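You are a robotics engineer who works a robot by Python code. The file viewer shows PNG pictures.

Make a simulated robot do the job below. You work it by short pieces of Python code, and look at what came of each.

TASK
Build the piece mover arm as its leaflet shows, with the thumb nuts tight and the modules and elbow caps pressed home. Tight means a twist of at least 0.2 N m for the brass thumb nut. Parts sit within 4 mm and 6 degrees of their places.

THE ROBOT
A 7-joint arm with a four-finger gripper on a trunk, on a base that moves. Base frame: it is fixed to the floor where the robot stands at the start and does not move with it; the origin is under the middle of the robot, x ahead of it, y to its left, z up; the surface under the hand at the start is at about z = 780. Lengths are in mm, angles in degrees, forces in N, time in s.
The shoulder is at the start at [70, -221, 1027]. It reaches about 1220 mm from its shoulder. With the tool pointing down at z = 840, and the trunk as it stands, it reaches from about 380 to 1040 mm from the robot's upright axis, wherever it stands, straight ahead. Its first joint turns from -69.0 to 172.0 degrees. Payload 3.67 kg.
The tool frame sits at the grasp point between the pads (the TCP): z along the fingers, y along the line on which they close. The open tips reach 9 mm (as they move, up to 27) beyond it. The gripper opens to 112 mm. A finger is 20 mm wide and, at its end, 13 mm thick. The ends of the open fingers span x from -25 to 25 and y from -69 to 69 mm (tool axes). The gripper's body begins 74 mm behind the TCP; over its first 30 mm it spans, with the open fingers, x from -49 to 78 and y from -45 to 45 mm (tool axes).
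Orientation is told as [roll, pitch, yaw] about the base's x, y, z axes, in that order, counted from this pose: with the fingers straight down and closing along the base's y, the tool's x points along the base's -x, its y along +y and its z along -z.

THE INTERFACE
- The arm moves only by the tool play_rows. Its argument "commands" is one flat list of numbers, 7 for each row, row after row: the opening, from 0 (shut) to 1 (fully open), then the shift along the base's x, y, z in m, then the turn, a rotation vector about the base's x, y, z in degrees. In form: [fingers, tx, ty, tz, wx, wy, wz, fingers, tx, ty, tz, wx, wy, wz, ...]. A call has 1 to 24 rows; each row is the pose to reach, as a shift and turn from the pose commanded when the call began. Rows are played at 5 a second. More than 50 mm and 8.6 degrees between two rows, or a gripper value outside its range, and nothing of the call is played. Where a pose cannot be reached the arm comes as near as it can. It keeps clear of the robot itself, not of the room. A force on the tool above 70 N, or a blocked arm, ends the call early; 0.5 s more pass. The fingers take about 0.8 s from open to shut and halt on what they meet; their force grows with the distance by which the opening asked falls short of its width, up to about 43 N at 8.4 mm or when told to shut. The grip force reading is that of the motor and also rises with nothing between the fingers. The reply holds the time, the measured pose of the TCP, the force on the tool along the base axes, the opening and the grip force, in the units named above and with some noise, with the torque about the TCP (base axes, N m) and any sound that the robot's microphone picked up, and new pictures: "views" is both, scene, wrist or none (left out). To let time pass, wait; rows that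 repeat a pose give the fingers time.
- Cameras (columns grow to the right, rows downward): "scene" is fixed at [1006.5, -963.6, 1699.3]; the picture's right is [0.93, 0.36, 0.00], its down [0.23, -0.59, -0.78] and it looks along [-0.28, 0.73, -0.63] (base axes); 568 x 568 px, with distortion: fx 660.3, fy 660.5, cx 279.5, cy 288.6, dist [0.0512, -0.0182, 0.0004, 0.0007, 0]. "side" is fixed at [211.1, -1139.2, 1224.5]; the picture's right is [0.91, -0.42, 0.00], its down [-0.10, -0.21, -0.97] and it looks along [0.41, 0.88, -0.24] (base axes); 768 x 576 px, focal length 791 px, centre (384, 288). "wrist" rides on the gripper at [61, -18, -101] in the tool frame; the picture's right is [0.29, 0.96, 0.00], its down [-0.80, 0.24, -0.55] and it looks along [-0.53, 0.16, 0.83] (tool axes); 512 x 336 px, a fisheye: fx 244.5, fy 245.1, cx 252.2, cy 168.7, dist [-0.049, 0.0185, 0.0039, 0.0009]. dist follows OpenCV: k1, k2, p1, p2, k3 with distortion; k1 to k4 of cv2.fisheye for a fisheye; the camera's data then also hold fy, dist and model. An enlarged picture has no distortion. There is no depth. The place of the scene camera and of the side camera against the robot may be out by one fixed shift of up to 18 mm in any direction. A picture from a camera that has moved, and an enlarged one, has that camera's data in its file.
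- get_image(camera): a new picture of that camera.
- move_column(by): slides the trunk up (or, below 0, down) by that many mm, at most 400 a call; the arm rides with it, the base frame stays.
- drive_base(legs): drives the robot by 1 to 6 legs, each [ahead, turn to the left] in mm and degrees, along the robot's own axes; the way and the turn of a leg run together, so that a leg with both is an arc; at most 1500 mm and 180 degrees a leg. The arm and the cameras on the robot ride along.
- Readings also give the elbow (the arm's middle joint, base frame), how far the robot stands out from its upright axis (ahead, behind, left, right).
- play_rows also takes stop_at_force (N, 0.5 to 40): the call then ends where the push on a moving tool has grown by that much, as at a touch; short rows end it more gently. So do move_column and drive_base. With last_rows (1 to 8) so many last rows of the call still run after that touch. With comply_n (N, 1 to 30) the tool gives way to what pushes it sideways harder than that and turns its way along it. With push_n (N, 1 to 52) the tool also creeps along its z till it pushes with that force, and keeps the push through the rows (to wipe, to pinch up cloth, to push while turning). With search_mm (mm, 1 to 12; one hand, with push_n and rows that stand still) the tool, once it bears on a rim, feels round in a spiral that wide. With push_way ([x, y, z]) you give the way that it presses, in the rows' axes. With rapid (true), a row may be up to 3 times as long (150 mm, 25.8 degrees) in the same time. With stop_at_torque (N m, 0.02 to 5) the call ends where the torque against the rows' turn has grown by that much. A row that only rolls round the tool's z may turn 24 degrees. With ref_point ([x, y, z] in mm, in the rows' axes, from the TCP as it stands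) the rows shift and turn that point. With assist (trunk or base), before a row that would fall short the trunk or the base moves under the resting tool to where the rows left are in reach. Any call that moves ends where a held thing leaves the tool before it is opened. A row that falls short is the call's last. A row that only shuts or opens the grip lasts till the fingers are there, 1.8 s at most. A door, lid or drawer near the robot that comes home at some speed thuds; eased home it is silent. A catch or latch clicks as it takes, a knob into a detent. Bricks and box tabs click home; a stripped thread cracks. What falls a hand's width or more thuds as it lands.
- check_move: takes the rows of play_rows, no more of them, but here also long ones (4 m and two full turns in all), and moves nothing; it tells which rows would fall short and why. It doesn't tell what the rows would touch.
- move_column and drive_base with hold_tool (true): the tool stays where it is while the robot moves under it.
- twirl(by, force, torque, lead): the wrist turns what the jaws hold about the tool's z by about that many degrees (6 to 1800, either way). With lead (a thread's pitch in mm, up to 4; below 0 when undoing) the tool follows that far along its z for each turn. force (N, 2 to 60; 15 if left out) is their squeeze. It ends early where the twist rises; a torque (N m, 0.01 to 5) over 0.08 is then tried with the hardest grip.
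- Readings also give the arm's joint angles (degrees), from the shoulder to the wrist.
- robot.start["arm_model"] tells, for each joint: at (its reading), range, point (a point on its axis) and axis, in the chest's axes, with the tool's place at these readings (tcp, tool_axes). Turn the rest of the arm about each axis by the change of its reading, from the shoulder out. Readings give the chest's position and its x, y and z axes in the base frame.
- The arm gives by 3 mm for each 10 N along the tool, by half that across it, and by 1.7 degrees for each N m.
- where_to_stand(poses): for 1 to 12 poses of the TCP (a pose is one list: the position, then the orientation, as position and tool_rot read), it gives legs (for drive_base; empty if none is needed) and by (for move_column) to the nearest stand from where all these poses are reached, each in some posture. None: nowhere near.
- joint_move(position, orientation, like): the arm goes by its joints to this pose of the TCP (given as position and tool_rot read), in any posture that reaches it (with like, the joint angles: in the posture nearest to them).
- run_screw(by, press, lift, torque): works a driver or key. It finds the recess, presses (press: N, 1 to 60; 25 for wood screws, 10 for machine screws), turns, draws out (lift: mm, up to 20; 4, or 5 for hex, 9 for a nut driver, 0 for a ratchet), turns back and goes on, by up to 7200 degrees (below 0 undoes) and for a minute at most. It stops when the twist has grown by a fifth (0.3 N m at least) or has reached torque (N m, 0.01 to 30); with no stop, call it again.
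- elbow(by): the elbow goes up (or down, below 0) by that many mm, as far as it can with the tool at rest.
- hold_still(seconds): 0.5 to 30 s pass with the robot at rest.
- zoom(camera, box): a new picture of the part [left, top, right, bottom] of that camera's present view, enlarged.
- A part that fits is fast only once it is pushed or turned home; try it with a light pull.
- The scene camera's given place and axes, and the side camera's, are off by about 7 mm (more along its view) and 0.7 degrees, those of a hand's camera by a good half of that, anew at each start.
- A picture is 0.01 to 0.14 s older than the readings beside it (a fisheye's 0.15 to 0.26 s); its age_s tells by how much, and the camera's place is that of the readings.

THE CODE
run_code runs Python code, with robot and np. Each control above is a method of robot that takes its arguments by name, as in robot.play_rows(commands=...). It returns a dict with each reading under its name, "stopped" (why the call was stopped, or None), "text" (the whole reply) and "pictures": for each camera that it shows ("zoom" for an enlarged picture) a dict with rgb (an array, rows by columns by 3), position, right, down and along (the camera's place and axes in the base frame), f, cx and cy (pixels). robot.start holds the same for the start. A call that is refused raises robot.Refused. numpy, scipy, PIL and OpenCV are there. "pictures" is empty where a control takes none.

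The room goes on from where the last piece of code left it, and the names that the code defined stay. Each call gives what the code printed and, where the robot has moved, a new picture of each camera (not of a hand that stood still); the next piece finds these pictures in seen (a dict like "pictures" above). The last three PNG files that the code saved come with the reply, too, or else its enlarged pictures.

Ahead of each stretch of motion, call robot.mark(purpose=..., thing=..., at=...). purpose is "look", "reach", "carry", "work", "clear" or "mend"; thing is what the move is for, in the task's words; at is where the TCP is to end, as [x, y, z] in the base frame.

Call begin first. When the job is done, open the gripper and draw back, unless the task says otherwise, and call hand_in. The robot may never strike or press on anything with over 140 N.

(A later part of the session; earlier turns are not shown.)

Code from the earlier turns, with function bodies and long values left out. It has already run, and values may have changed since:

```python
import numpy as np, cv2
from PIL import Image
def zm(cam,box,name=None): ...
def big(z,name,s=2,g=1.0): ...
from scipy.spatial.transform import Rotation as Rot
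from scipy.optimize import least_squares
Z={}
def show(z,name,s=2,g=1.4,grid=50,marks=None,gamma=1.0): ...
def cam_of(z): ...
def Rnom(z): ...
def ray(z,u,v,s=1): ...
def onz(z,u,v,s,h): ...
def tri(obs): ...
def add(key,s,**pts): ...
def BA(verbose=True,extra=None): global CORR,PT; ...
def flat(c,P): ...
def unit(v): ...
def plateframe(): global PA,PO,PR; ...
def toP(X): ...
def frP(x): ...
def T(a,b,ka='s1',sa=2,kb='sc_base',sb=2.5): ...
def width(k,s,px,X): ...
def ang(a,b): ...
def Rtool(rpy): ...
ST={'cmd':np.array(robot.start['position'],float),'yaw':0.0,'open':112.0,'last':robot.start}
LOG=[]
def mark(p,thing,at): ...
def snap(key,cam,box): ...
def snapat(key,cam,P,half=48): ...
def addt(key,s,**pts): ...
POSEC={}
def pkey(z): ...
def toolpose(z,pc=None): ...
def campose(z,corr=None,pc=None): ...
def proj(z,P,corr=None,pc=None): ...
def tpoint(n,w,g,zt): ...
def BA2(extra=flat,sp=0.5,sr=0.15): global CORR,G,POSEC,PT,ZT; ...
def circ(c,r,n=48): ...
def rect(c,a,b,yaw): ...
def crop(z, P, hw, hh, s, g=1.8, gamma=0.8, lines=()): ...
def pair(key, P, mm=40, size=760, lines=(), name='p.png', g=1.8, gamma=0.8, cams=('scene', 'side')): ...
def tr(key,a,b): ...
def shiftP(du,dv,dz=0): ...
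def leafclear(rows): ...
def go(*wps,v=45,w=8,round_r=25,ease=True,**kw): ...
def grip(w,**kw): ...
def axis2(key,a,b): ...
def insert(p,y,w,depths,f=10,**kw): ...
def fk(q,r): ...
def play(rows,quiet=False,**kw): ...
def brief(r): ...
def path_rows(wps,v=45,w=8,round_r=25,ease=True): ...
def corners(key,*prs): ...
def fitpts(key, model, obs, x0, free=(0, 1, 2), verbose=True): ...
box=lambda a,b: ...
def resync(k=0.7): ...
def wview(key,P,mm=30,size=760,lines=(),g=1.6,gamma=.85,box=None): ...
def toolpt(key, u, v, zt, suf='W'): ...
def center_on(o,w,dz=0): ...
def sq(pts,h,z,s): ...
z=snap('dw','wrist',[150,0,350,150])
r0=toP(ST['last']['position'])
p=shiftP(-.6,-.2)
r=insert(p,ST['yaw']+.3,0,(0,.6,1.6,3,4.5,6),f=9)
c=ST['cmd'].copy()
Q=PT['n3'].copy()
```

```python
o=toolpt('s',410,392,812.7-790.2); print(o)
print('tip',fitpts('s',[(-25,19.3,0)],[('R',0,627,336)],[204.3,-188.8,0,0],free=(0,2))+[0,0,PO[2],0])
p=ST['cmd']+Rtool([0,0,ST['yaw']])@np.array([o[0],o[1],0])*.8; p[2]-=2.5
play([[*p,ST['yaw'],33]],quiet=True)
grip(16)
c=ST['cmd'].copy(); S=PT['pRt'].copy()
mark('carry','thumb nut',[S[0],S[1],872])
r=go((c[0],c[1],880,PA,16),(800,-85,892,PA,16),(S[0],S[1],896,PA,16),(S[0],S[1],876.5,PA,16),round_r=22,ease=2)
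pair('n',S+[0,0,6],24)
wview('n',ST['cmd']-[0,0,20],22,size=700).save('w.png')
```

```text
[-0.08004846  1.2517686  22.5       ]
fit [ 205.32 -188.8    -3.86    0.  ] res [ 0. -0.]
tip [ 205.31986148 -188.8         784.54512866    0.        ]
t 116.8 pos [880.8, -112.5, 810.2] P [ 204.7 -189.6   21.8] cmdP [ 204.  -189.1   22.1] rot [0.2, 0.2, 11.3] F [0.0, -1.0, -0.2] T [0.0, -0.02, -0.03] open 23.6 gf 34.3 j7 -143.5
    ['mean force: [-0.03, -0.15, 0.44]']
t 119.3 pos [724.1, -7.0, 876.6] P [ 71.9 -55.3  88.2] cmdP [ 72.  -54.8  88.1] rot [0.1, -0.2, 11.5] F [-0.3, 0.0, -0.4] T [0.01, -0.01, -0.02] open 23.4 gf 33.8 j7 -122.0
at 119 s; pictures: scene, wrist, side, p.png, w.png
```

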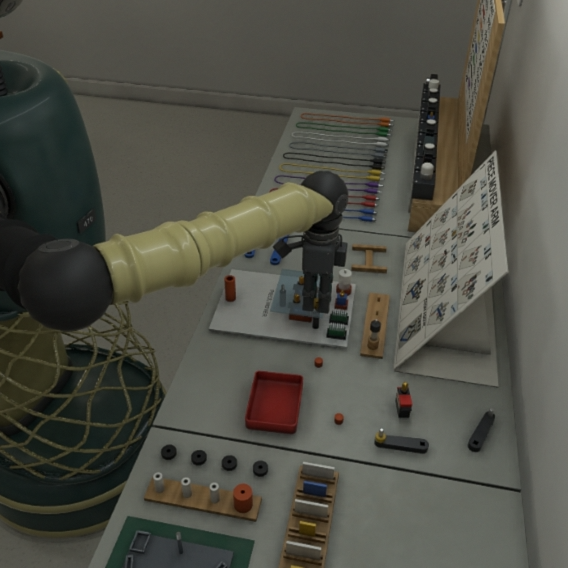

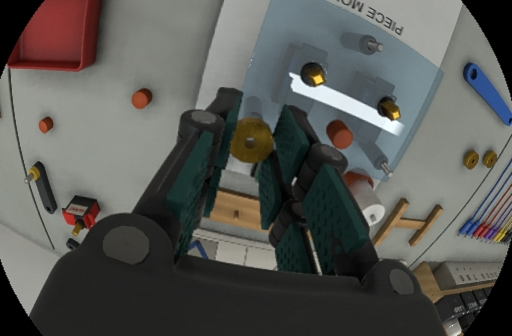

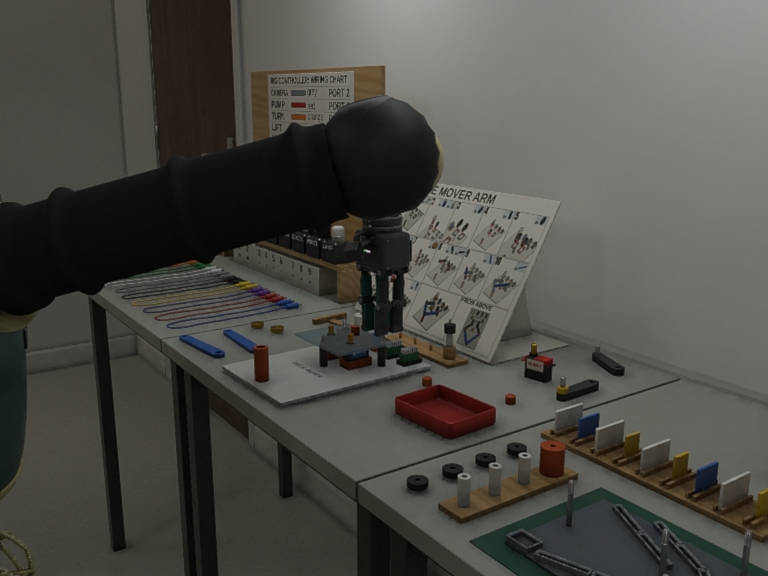

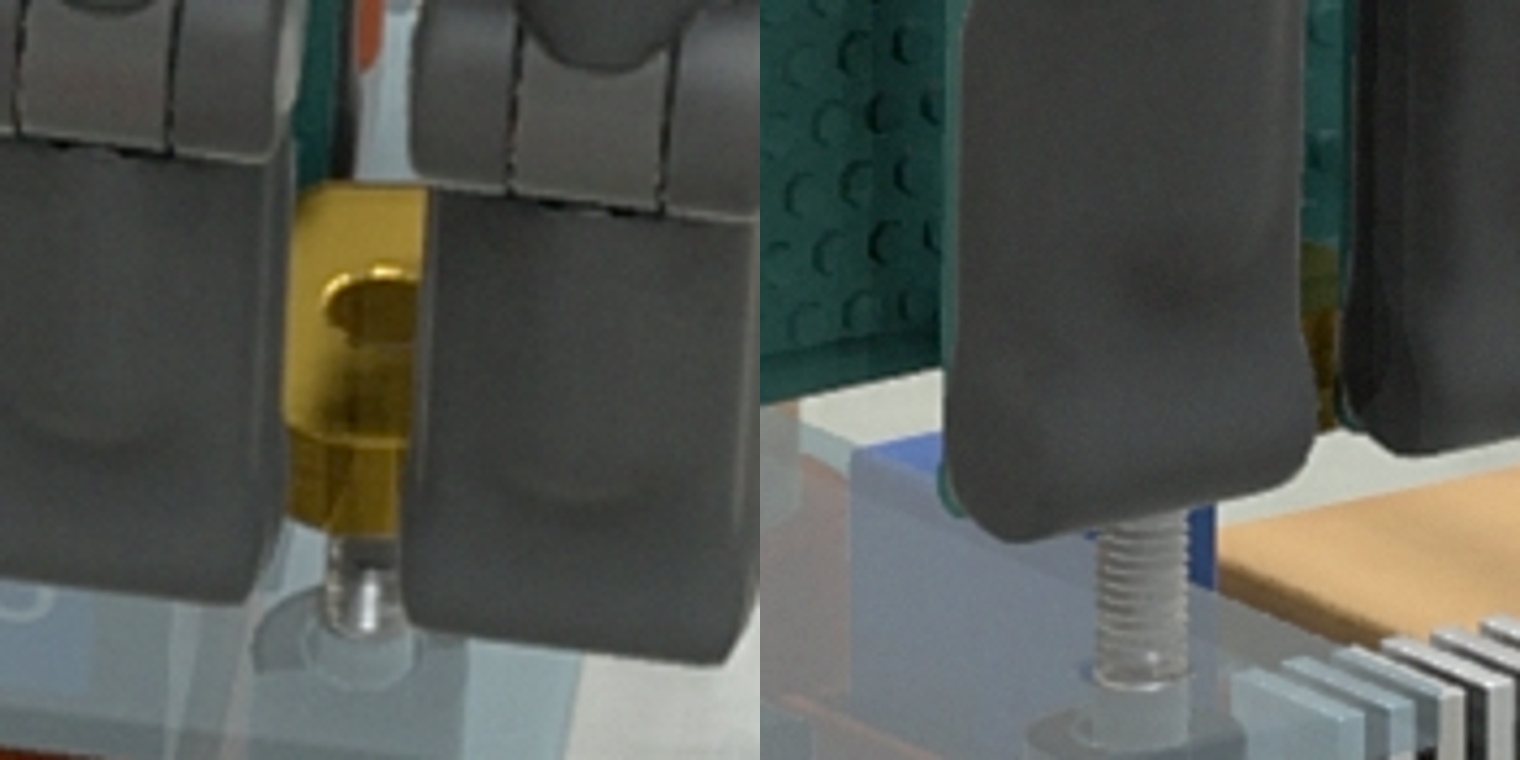

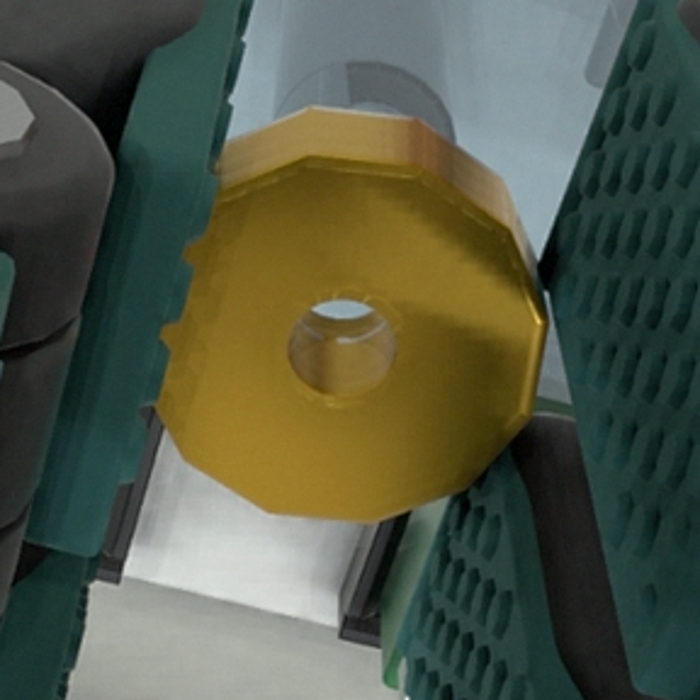

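```python
LM={'F':PT['pFt'],'L':PT['pLt'],'R':PT['pRt'],'SL':frP([28.3,29.5,56.6]),'SR':frP([27.8,-30.1,56.6])}
def lmview(key,names,mm=9,size=300,name='w.png',g=1.5,extra=()):
    # small wrist crops round the landmarks, side by side
    full=robot.get_image(camera='wrist')['pictures']['wrist']; r=ST['last']
    full['tool']=(np.array(r['position']),np.array(r['tool_rot']),r['opening'])
    p,R=campose(full); items=[(n,LM[n]) for n in names]+list(extra)
    out=Image.new('RGB',(size*len(items),size))
    for i,(n,P) in enumerate(items):
        q=(P-p)@R; th=np.arctan2(np.hypot(q[0],q[1]),q[2]); k=full['dist']; td=th*(1+k[0]*th**2+k[1]*th**4+k[2]*th**6+k[3]*th**8)
        uv=np.array([full['cx'],full['cy']])+full['f']*td*q[:2]/np.hypot(q[0],q[1])
        z=snap(key+'_'+n,'wrist',[max(0,uv[0]-28),max(0,uv[1]-28),min(512,uv[0]+28),min(336,uv[1]+28)])
        h=int(mm*z['f']/q[2]); im,zz=crop(z,P,h,h,size/(2*h),g,.85); zz['cx']+=i*size; Z[key+n]=zz; out.paste(im,(i*size,0))
    out.save(name)
def locate(key,**pk):
    z0=Z[key+list(pk)[0]]; k=pkey(z0)
    def res(x):
        r=[(proj(Z[key+n],LM[n],pc={k:x})-uv)/1.5 for n,uv in pk.items()]
        return np.concatenate(r+[x[:3]/3,x[3:]/.12])
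    s=least_squares(res,np.zeros(6)); POSEC[k]=s.x; tp,tR=toolpose(z0)
    print('tool',toP(tp).round(2),'corr',(s.x[:3]@PR).round(2),s.x[3:].round(2),'res',(s.fun[:-6]*1.5).round(1)); return tp,tR
lmview('k',['F','L','SL','SR'])
```

```text
at 119 s; pictures: w.png
```

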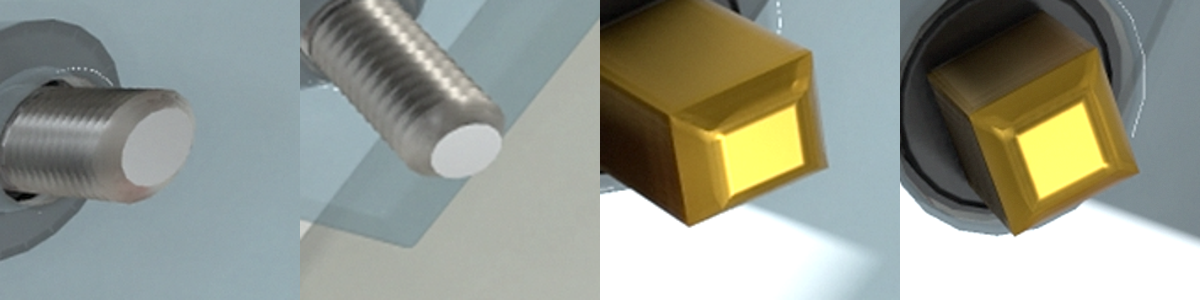

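```python
tp,tR=locate('k',F=(157,147),L=(466,150),SL=(762,150),SR=(1060,150))
o=toolpt('n',342,347,810.2-790.2); print('nut in tool',o)
print('nut top',toP(tp+tR@o).round(2),'post',toP(PT['pRt']).round(2))
print('scene ray on nut top',toP(onz(Z['nL'],380,308,1,(tp+tR@o)[2])).round(2))
```

```text
tool [ 72.02 -55.86  88.08] corr [ 0.15 -0.57 -0.11] [-0.07  0.06 -0.13] res [ 1.6  0.3 -0.6  0.3 -0.7 -1.1 -0.3  0.5]
nut in tool [ 0.02161875 -0.15711411 20.        ]
nut top [ 72.04 -56.    68.08] post [ 71.97 -54.83  54.26]
scene ray on nut top [ 71.91 -57.1   68.08]
at 119 s; pictures: none, as the robot has not moved
```

```python
p=shiftP(0,1.1)
r=insert(p,ST['yaw'],16,(.3,1.2,2.5,4,5.5,7,8.5,10,11.5),f=5)
lmview('k',['F','L','SL','SR'])
pair('n',PT['pRt']+[0,0,2],24,size=600)
```

```text
t 122.1 pos [723.6, -4.9, 865.5] P [ 71.8 -53.1  77.1] cmdP [ 72.  -53.7  77.1] rot [0.1, -0.2, 11.5] F [-0.8, 1.2, 1.3] T [0.01, 0.05, -0.01] open 23.4 gf 34.1 j7 -121.8
    ["stopped in row 9: the force on the tool changed by as much as was asked; the commanded pose now lies on the row's line, as far along as the tool got"]
at 122 s; pictures: scene, wrist, side, w.png, p.png
```

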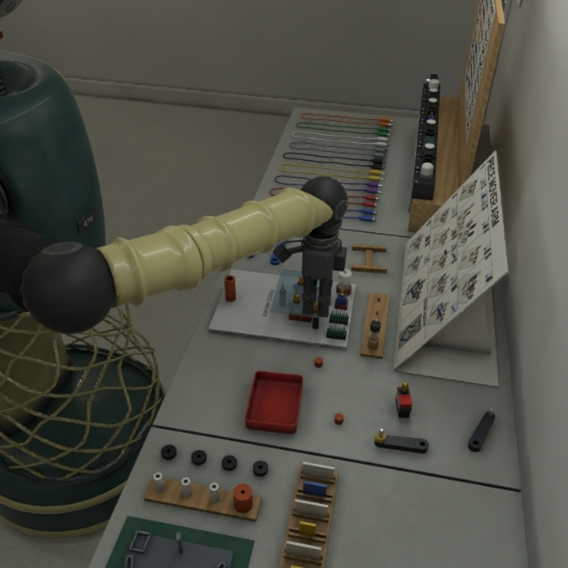

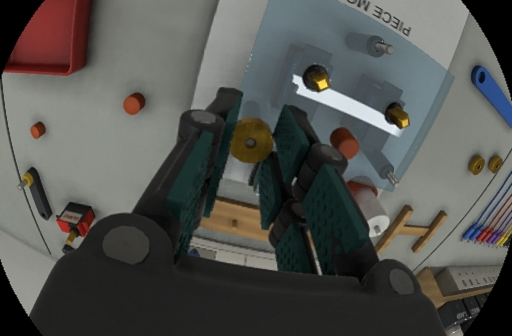

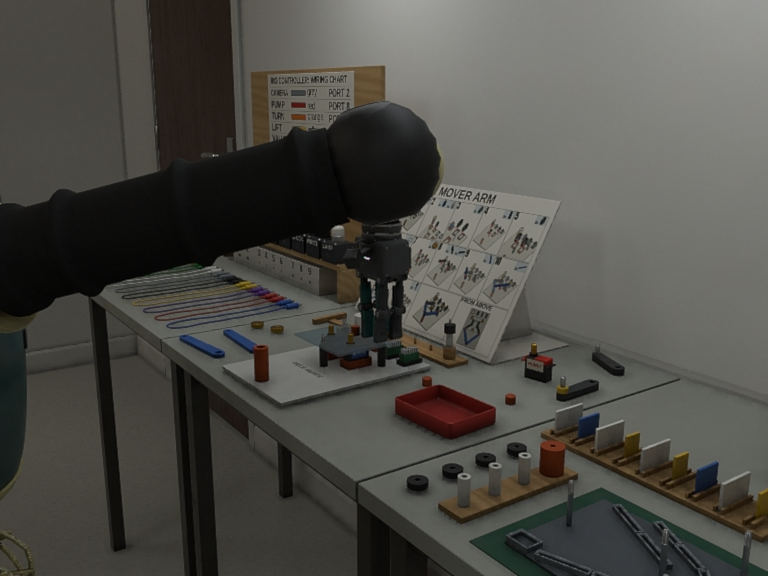

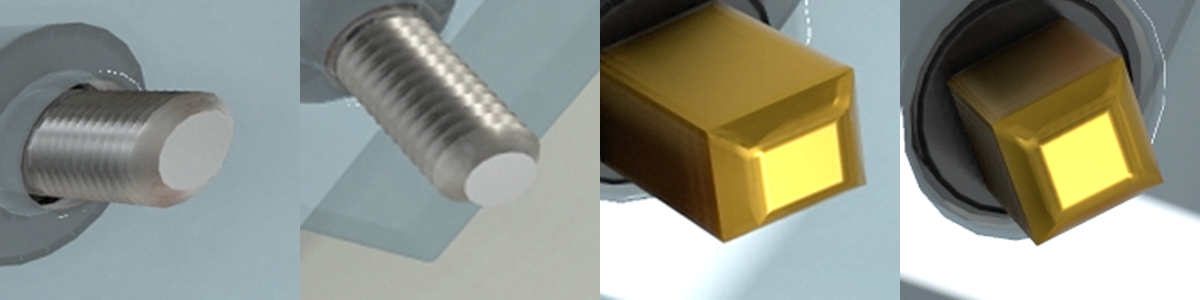

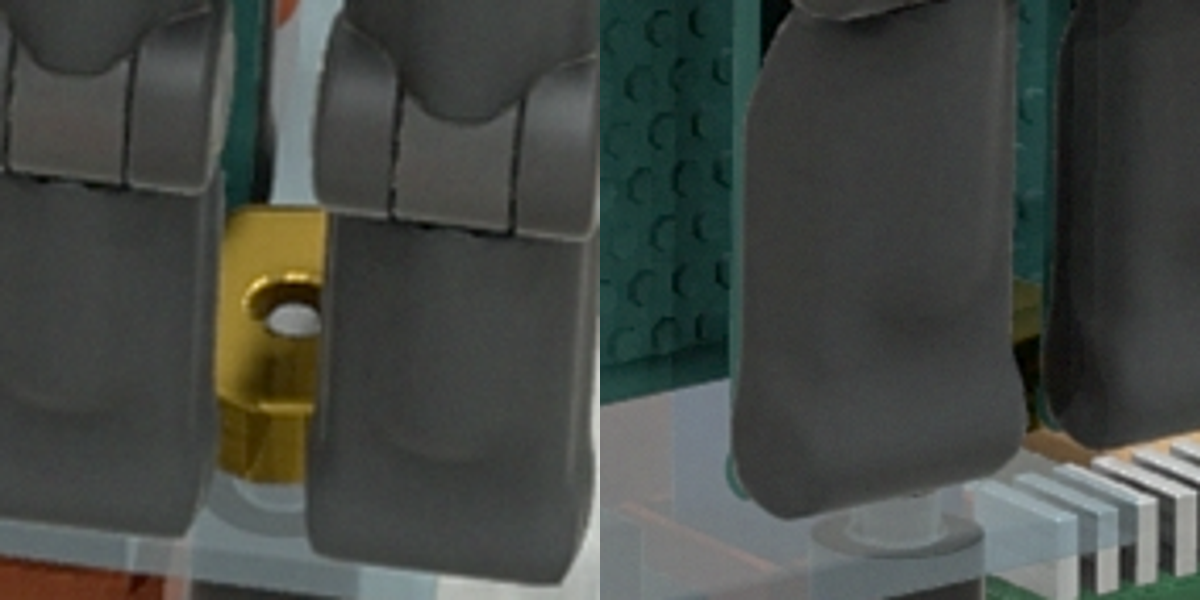

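```python
tp,tR=locate('k',F=(193,151),L=(500,179),SL=(799,165),SR=(1083,161))
mark('work','thumb nut',[724.1,-6.5,861])
r=robot.twirl(by=720,force=15,lead=1.0); ST['last']=r; print(r['text'])
lmview('k',['F','L','SL','SR'])
pair('n',PT['pRt']+[0,0,0],36,size=700)
```

```text
tool [ 72.15 -54.39  74.48] corr [ 0.36 -1.26 -2.61] [-0.12  0.15 -0.08] res [ 1.8  0.4 -0.5 -1.3 -0.   0.6 -1.3  0.3]
t: 157.3
position: [723.7, -6.3, 862.7]
tool_rot: [0.4, -0.3, -169.7]
contact_force: [1.3, -0.1, -0.4]
mean force: [-0.12, 0.22, 0.25]
wrist_torque: [0.02, 0.01, 0.0]
opening: 35.1
gripper_force: 0.0
joint angles: [121.3, 22.4, 55.9, 101.1, 116.5, 66.8, 54.0]
elbow: [501.5, -392.2, 1265.6]
trunk travel left (down, up): [-472.0, 368.0]
robot x, y, heading: [1.2, -3.2, -0.0]
stands out: [807.0, 280.0, 300.0, 482.0]
chest position: [0.1, -1.2, 1023.8]
chest axes: [[1.0, 0.0, -0.0002], [0.0, 1.0, 0.0003], [0.0002, -0.0003, 1.0]]
fingers rolled: 720.0
strokes: 5
at 157 s; pictures: scene, wrist, side, w.png, p.png
```

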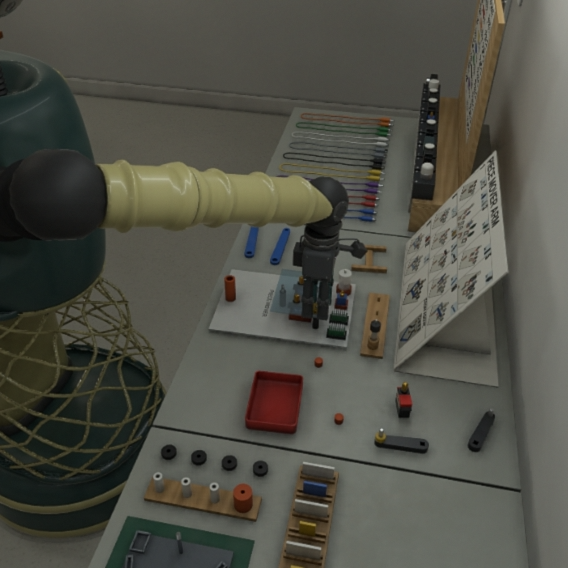

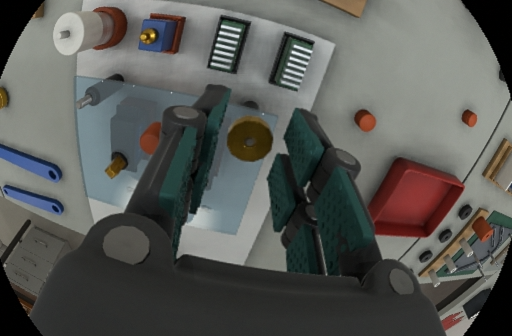

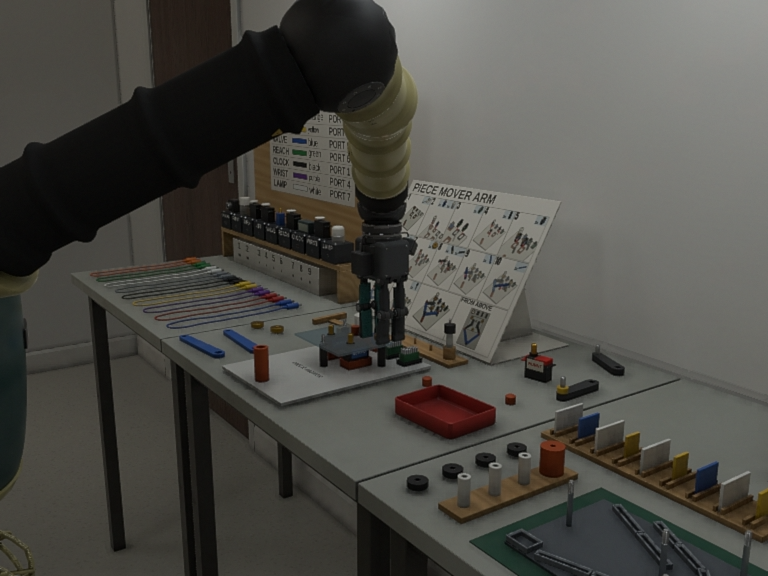

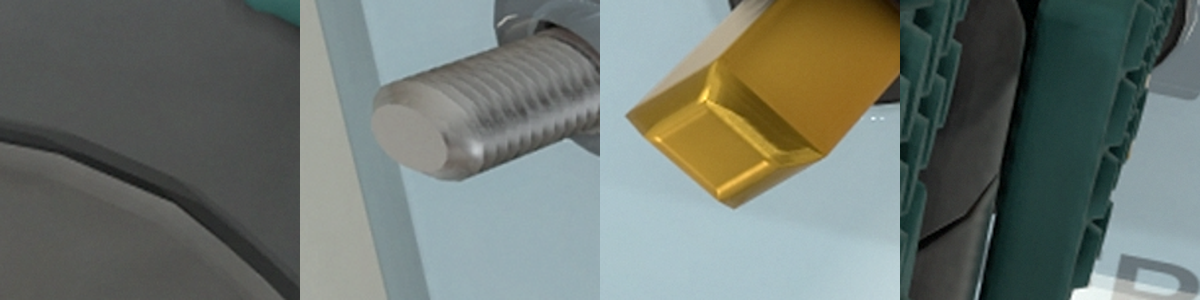

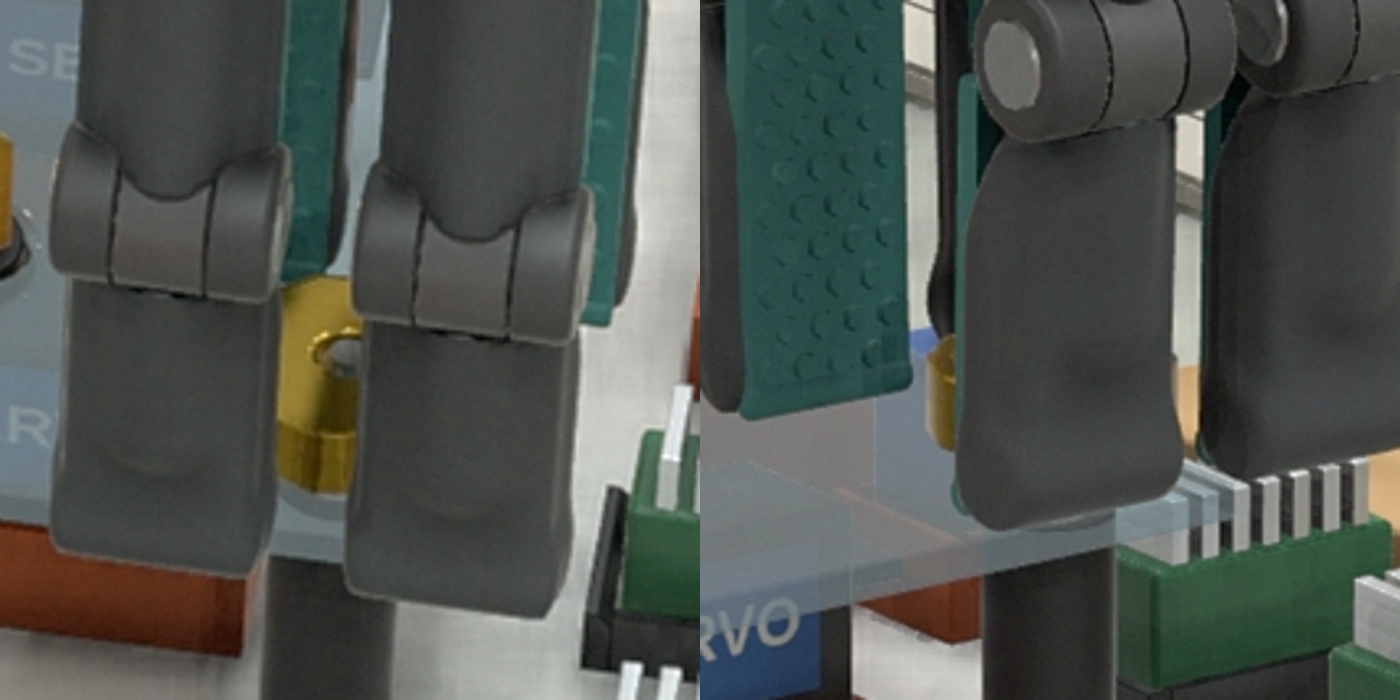

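```python
Z['n0L']=Z['nL']
pair('n2',PT['pRt']+[0,0,-3],16,size=640)
wview('n',PT['pRt'],18,size=640).save('w.png')
```

```text
at 157 s; pictures: p.png, w.png
```

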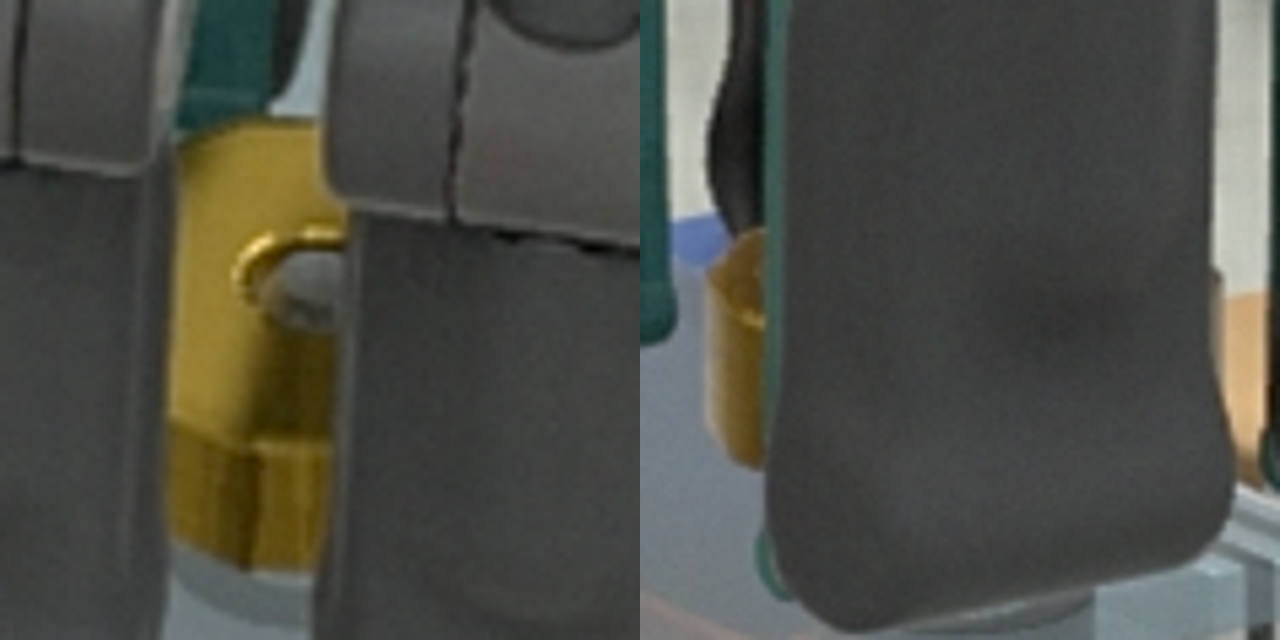

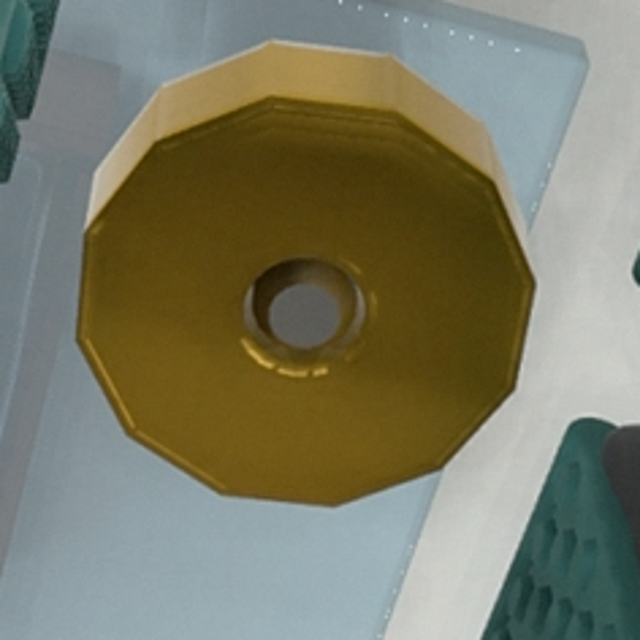

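```python
print(toolpt('n',307,313,862.7-842.7))
def twirl(**kw):
    r=robot.twirl(**kw); ST['last']=r; ST['cmd']=np.array(r['position'],float); ST['open']=r['opening']
    y=r['tool_rot'][2]; ST['yaw']=y if y<100 else y-360
    brief(r); return r
mark('work','thumb nut',[724.1,-6.5,860])
r=twirl(by=1260,force=15,lead=1.0,torque=0.3)
pair('n2',PT['pRt']+[0,0,-5],30,size=640)
```

```text
[ 0.66780496 -0.58622643 20.        ]
t 208.7 pos [723.4, -5.8, 861.4] P [ 71.4 -54.   73. ] cmdP [ 71.4 -54.   73. ] rot [0.4, -0.7, 140.6] F [0.9, 0.5, 0.2] T [0.01, 0.01, 0.01] open 35.5 gf 0.1 j7 99.6
    ['mean force: [-0.15, 0.15, 0.32]', 'fingers rolled: 769.0', 'strokes: 7', 'stopped: the twist at the wrist rose to the torque asked for']
at 209 s; pictures: scene, wrist, side, p.png
```

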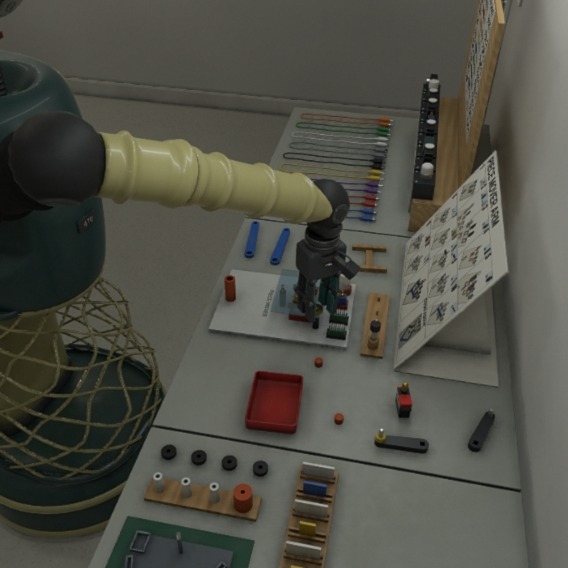

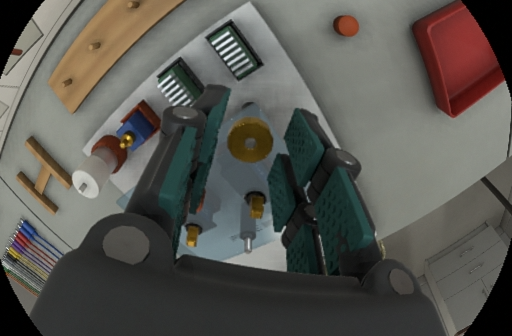

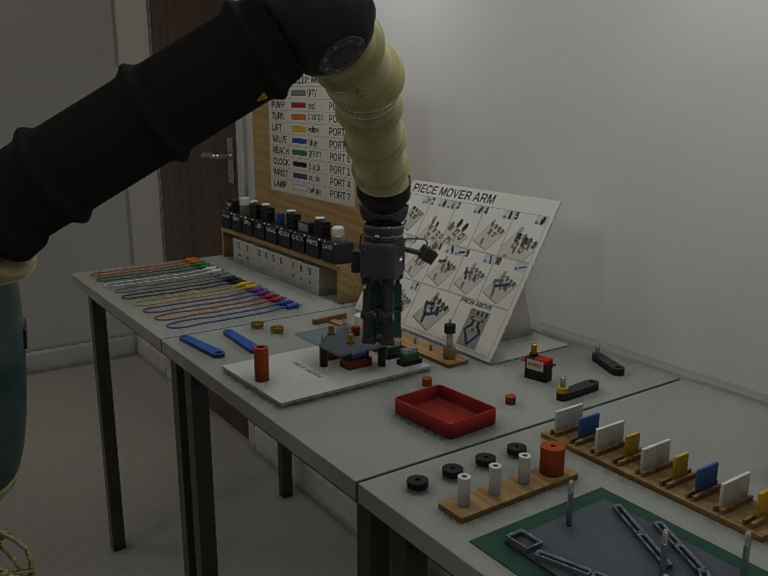

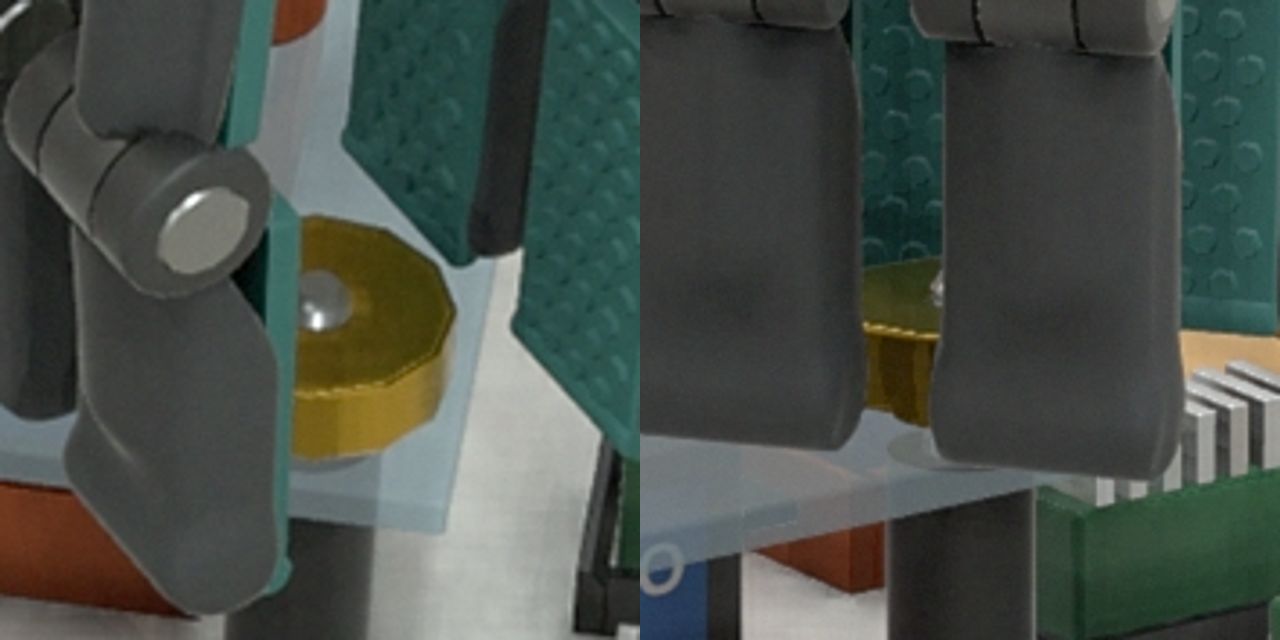

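```python
print(ST['yaw'])
c=ST['cmd'].copy(); Q=PT['n2'].copy()
mark('clear','thumb nut',[c[0],c[1],895])
rows=path_rows([(c[0],c[1],902,ST['yaw'],36),(Q[0],Q[1],895,-68,38),(Q[0],Q[1],850,-60,38),(Q[0],Q[1],813,-60,38)],round_r=15,ease=2,w=8.4)
print(len(rows),leafclear(rows))
mark('reach','thumb nut',[Q[0],Q[1],810])
r=play(rows)
wview('s',Q,24,size=600).save('w.png')
pair('d',frP([50,0,42]),85,size=700,name='a.png')
```

```text
-219.4
26 132.2
t 214.7 pos [632.8, 272.4, 812.9] P [ 37.5 236.6  24.5] cmdP [ 36.3 236.8  24.6] rot [0.5, -0.6, -59.9] F [-0.6, -0.2, 0.2] T [-0.02, 0.01, -0.01] open 37.6 gf 0.1 j7 -32.5
at 215 s; pictures: scene, wrist, side, w.png, a.png
```

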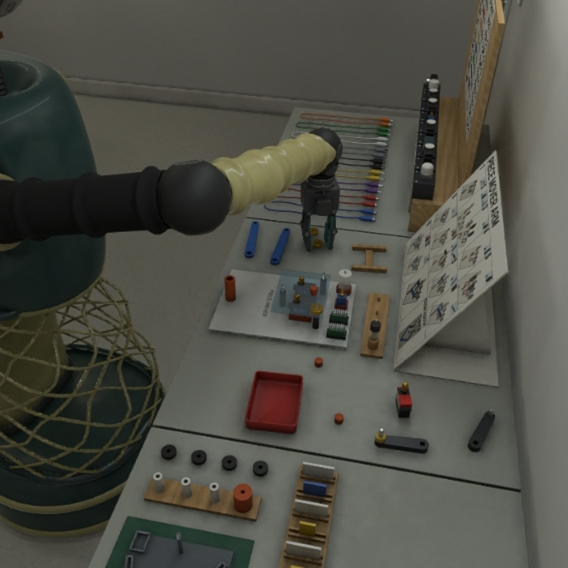

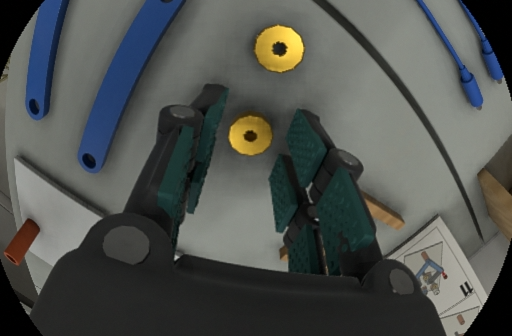

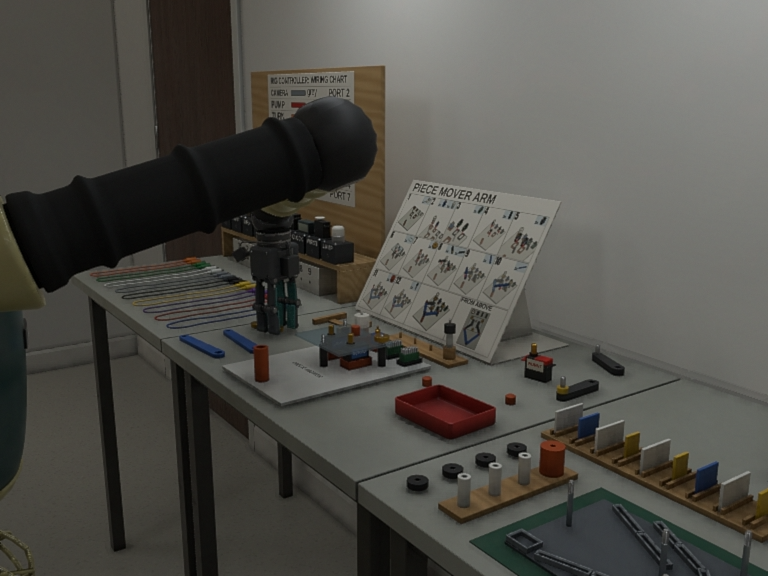

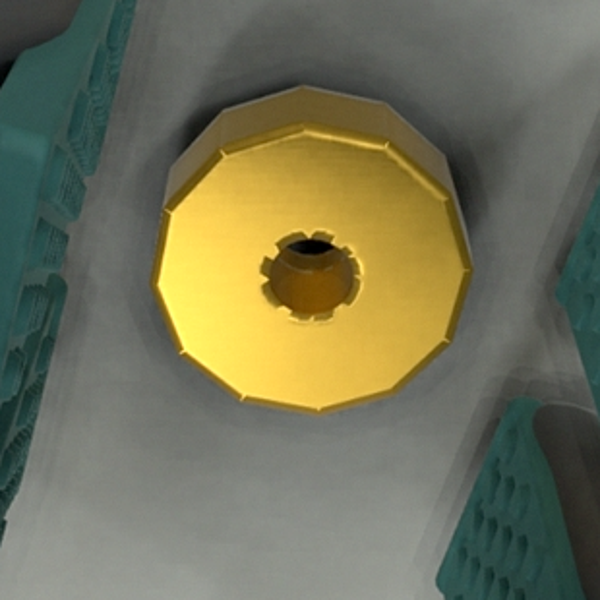

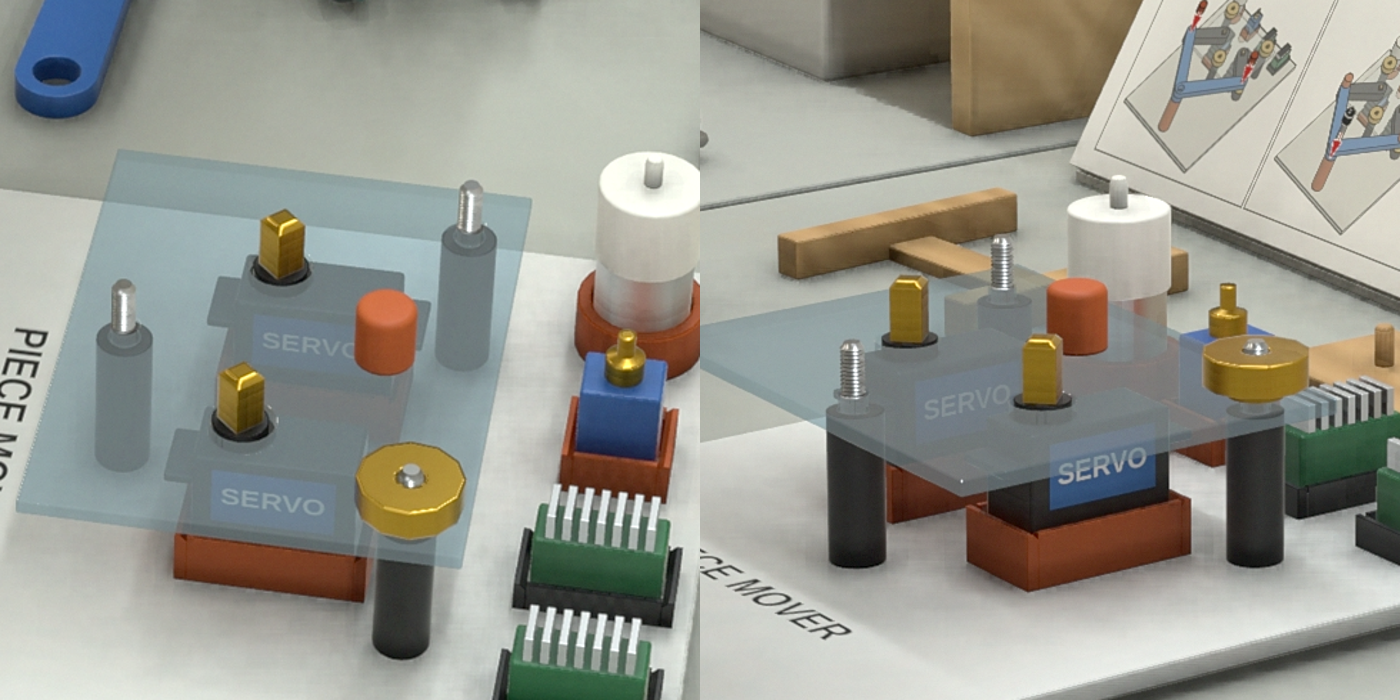

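```python
X=corners('d',((123,286),(851,343)),((471,187),(1001,238)),((412,469),(1256,341)),((654,162),(1119,177)),((282,221),(909,278)),((241,373),(1042,337)))
ST['tilt']=np.zeros(2)
def play(rows,quiet=False,**kw):
    rows=np.atleast_2d(np.array(rows,float)); r=None
    for i in range(0,len(rows),24):
        ch=rows[i:i+24]; cmd=[]
        R0=Rot.from_euler('xyz',[*ST['tilt'],ST['yaw']],degrees=True)
        for j,q in enumerate(ch):
            if np.any(ST['tilt']):
                dy=q[3]-ST['yaw']; assert abs(dy)<170
                wv=(Rot.from_euler('xyz',[*(ST['tilt']*max(0,1-(j+1)/min(len(ch),4))),q[3]],degrees=True)*R0.inv()).as_rotvec(degrees=True)
            else: wv=[0,0,q[3]-ST['yaw']]
            cmd+=[float(np.clip(q[4]/112,0,1)),*map(float,(q[:3]-ST['cmd'])/1000),*map(float,wv)]
        r=robot.play_rows(commands=cmd,**kw); ST['last']=r; ST['tilt']=np.zeros(2)
        ST['open']=ch[-1][4]
        if r['stopped'] or 'push_n' in kw or 'comply_n' in kw:
            m=np.array(r['position'],float); line=bool(r['stopped']) and "row's line" in r['stopped']
            if line and np.ptp(ch[:,:2],axis=0).max()<.01: m[:2]=ch[-1][:2]
            if line and np.ptp(ch[:,3])<.01: ST['yaw']=ch[-1][3]
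            else:
                ref=ST['yaw']
                if r['stopped'] and 'in row ' in r['stopped']:
                    import re; ref=ch[min(len(ch),int(re.search(r'in row (\d+)',r['stopped']).group(1)))-1][3]
                elif not r['stopped']: ref=ch[-1][3]
                ST['yaw']=ref+(r['tool_rot'][2]-ref+180)%360-180
            ST['cmd']=m; LOG.append((ST['cmd'].copy(),ST['yaw'],r)); break
        ST['cmd']=ch[-1][:3].copy(); ST['yaw']=ch[-1][3]; LOG.append((ST['cmd'].copy(),ST['yaw'],r))
    if not quiet: brief(r)
    return r
ST['tilt']=np.array([.45,-.6])
o=toolpt('s',312,276,812.9-790.3); print(o)
p=ST['cmd']+Rtool([0,0,ST['yaw']])@np.array([o[0],o[1],0])*.8; p[2]-=2.8
play([[*(p*.6+ST['cmd']*.4),ST['yaw'],35],[*p,ST['yaw'],32]],quiet=True)
grip(16)
c=ST['cmd'].copy(); S=PT['pFt'].copy()
mark('carry','thumb nut',[S[0],S[1],865])
r=go((c[0],c[1],892,-55,16),(S[0],S[1],897,48,16),(S[0],S[1],876.5,50,16),round_r=18,ease=2)
lmview('k',['L','SL','SR','R'])
wview('n',ST['cmd']-[0,0,20],18,size=500).save('a.png')
```

```text
[-6.25 -0.17 53.77] 0.32
[71.9  54.8  53.46] 0.24
[ 71.97 -55.    54.  ] 0.14
[115.84  65.91  59.58] 0.8
[28.25 28.69 56.71] 0.56
[ 27.56 -30.86  56.78] 0.4
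[ 3.0437581  -0.98615437 22.6       ]
t 216.6 pos [632.0, 274.2, 810.2] P [ 37.  238.6  21.8] cmdP [ 34.8 238.8  21.8] rot [0.1, 0.0, -60.0] F [-0.5, 0.5, 0.4] T [0.03, 0.04, -0.01] open 22.8 gf 25.9 j7 -32.8
    ['mean force: [0.08, 0.08, 0.5]']
t 220.9 pos [638.2, 31.3, 874.3] P [-4.8 -0.8 85.9] cmdP [-5.9  0.1 88.1] rot [-0.1, -0.2, 50.0] F [-1.6, 0.4, 0.0] T [0.0, -0.01, -0.01] open 22.8 gf 25.6 j7 -148.3
at 221 s; pictures: scene, wrist, side, w.png, a.png
```

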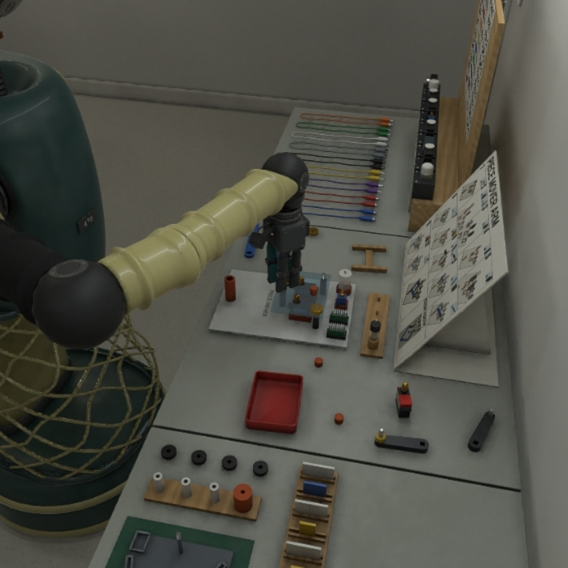

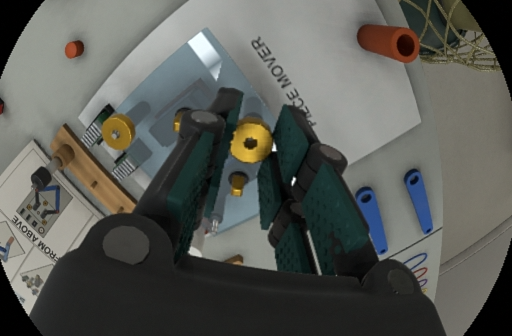

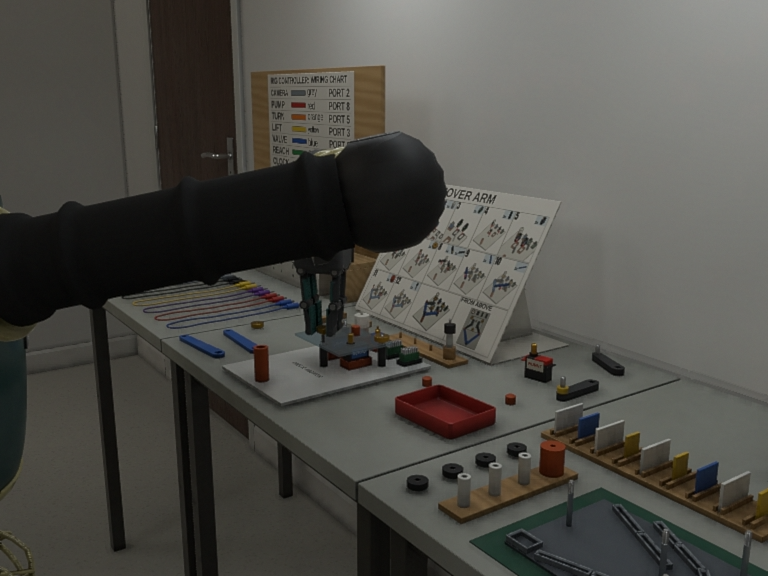

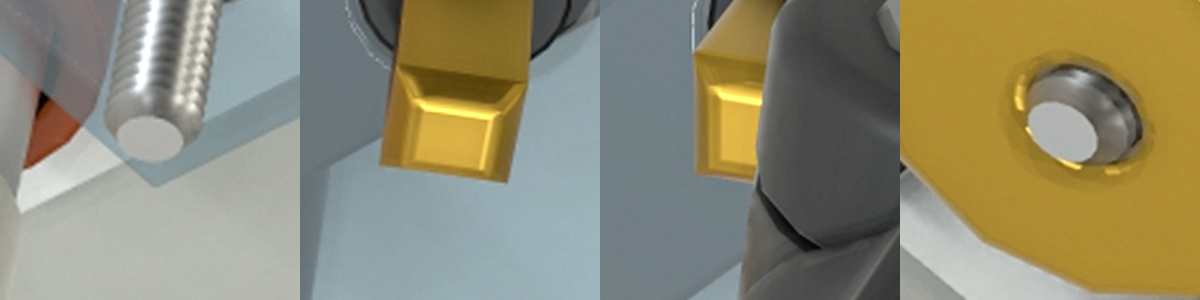

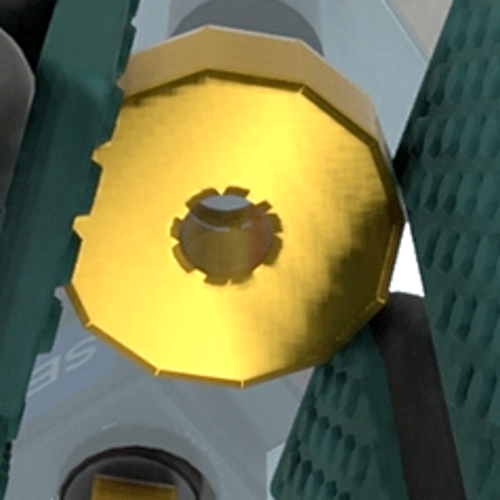

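```python
LM['SL']=frP([28.25,28.9,56.6]); LM['SR']=frP([27.6,-30.7,56.6])
tp,tR=locate('k',L=(151,139),SL=(453,140),R=(1062,132))
o=toolpt('n',227,236,19.9); print('nut in tool',o)
print('nut top',toP(tp+tR@o).round(2),'post',toP(PT['pFt']).round(2))
pair('n',PT['pFt']+[0,0,6],24,size=600)
```

```text
tool [-4.15 -0.99 86.14] corr [ 0.63 -0.2   0.24] [-0.03 -0.15  0.39] res [ 1.7  1.5 -1.3 -2.8 -0.4  1.3]
nut in tool [-0.00658944 -0.09364548 19.9       ]
nut top [-3.97 -1.07 66.24] post [-5.94  0.14 54.22]
at 221 s; pictures: p.png
```

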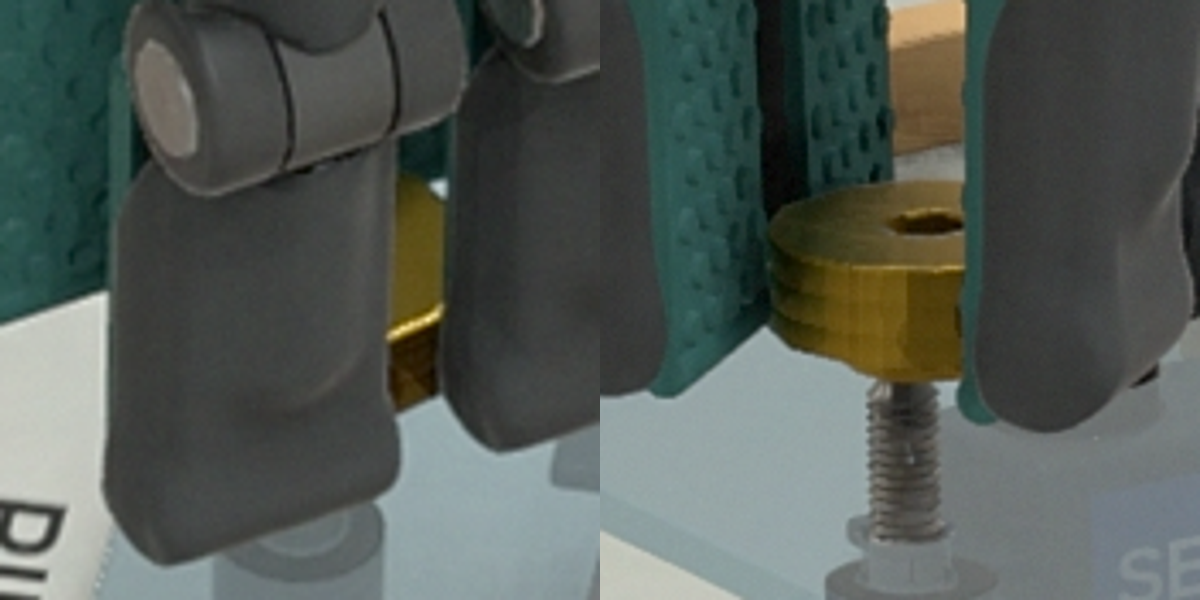

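```python
p=shiftP(-1.8,1.1)
r=insert(p,ST['yaw'],16,(0,.5,1.5,3,5,7,8.5,10,11.5,13),f=5)
lmview('k',['L','SL','R'])
pair('n',PT['pFt']+[0,0,0],24,size=600)
```

```text
t 223.5 pos [635.9, 32.8, 864.4] P [-6.7  1.1 76. ] cmdP [-7.7  1.2 76. ] rot [-0.2, -0.1, 49.9] F [0.5, 0.4, 1.6] T [-0.02, -0.04, -0.02] open 22.8 gf 25.6 j7 -147.8
    ["stopped in row 10: the force on the tool changed by as much as was asked; the commanded pose now lies on the row's line, as far along as the tool got"]
at 224 s; pictures: scene, wrist, side, w.png, p.png
```

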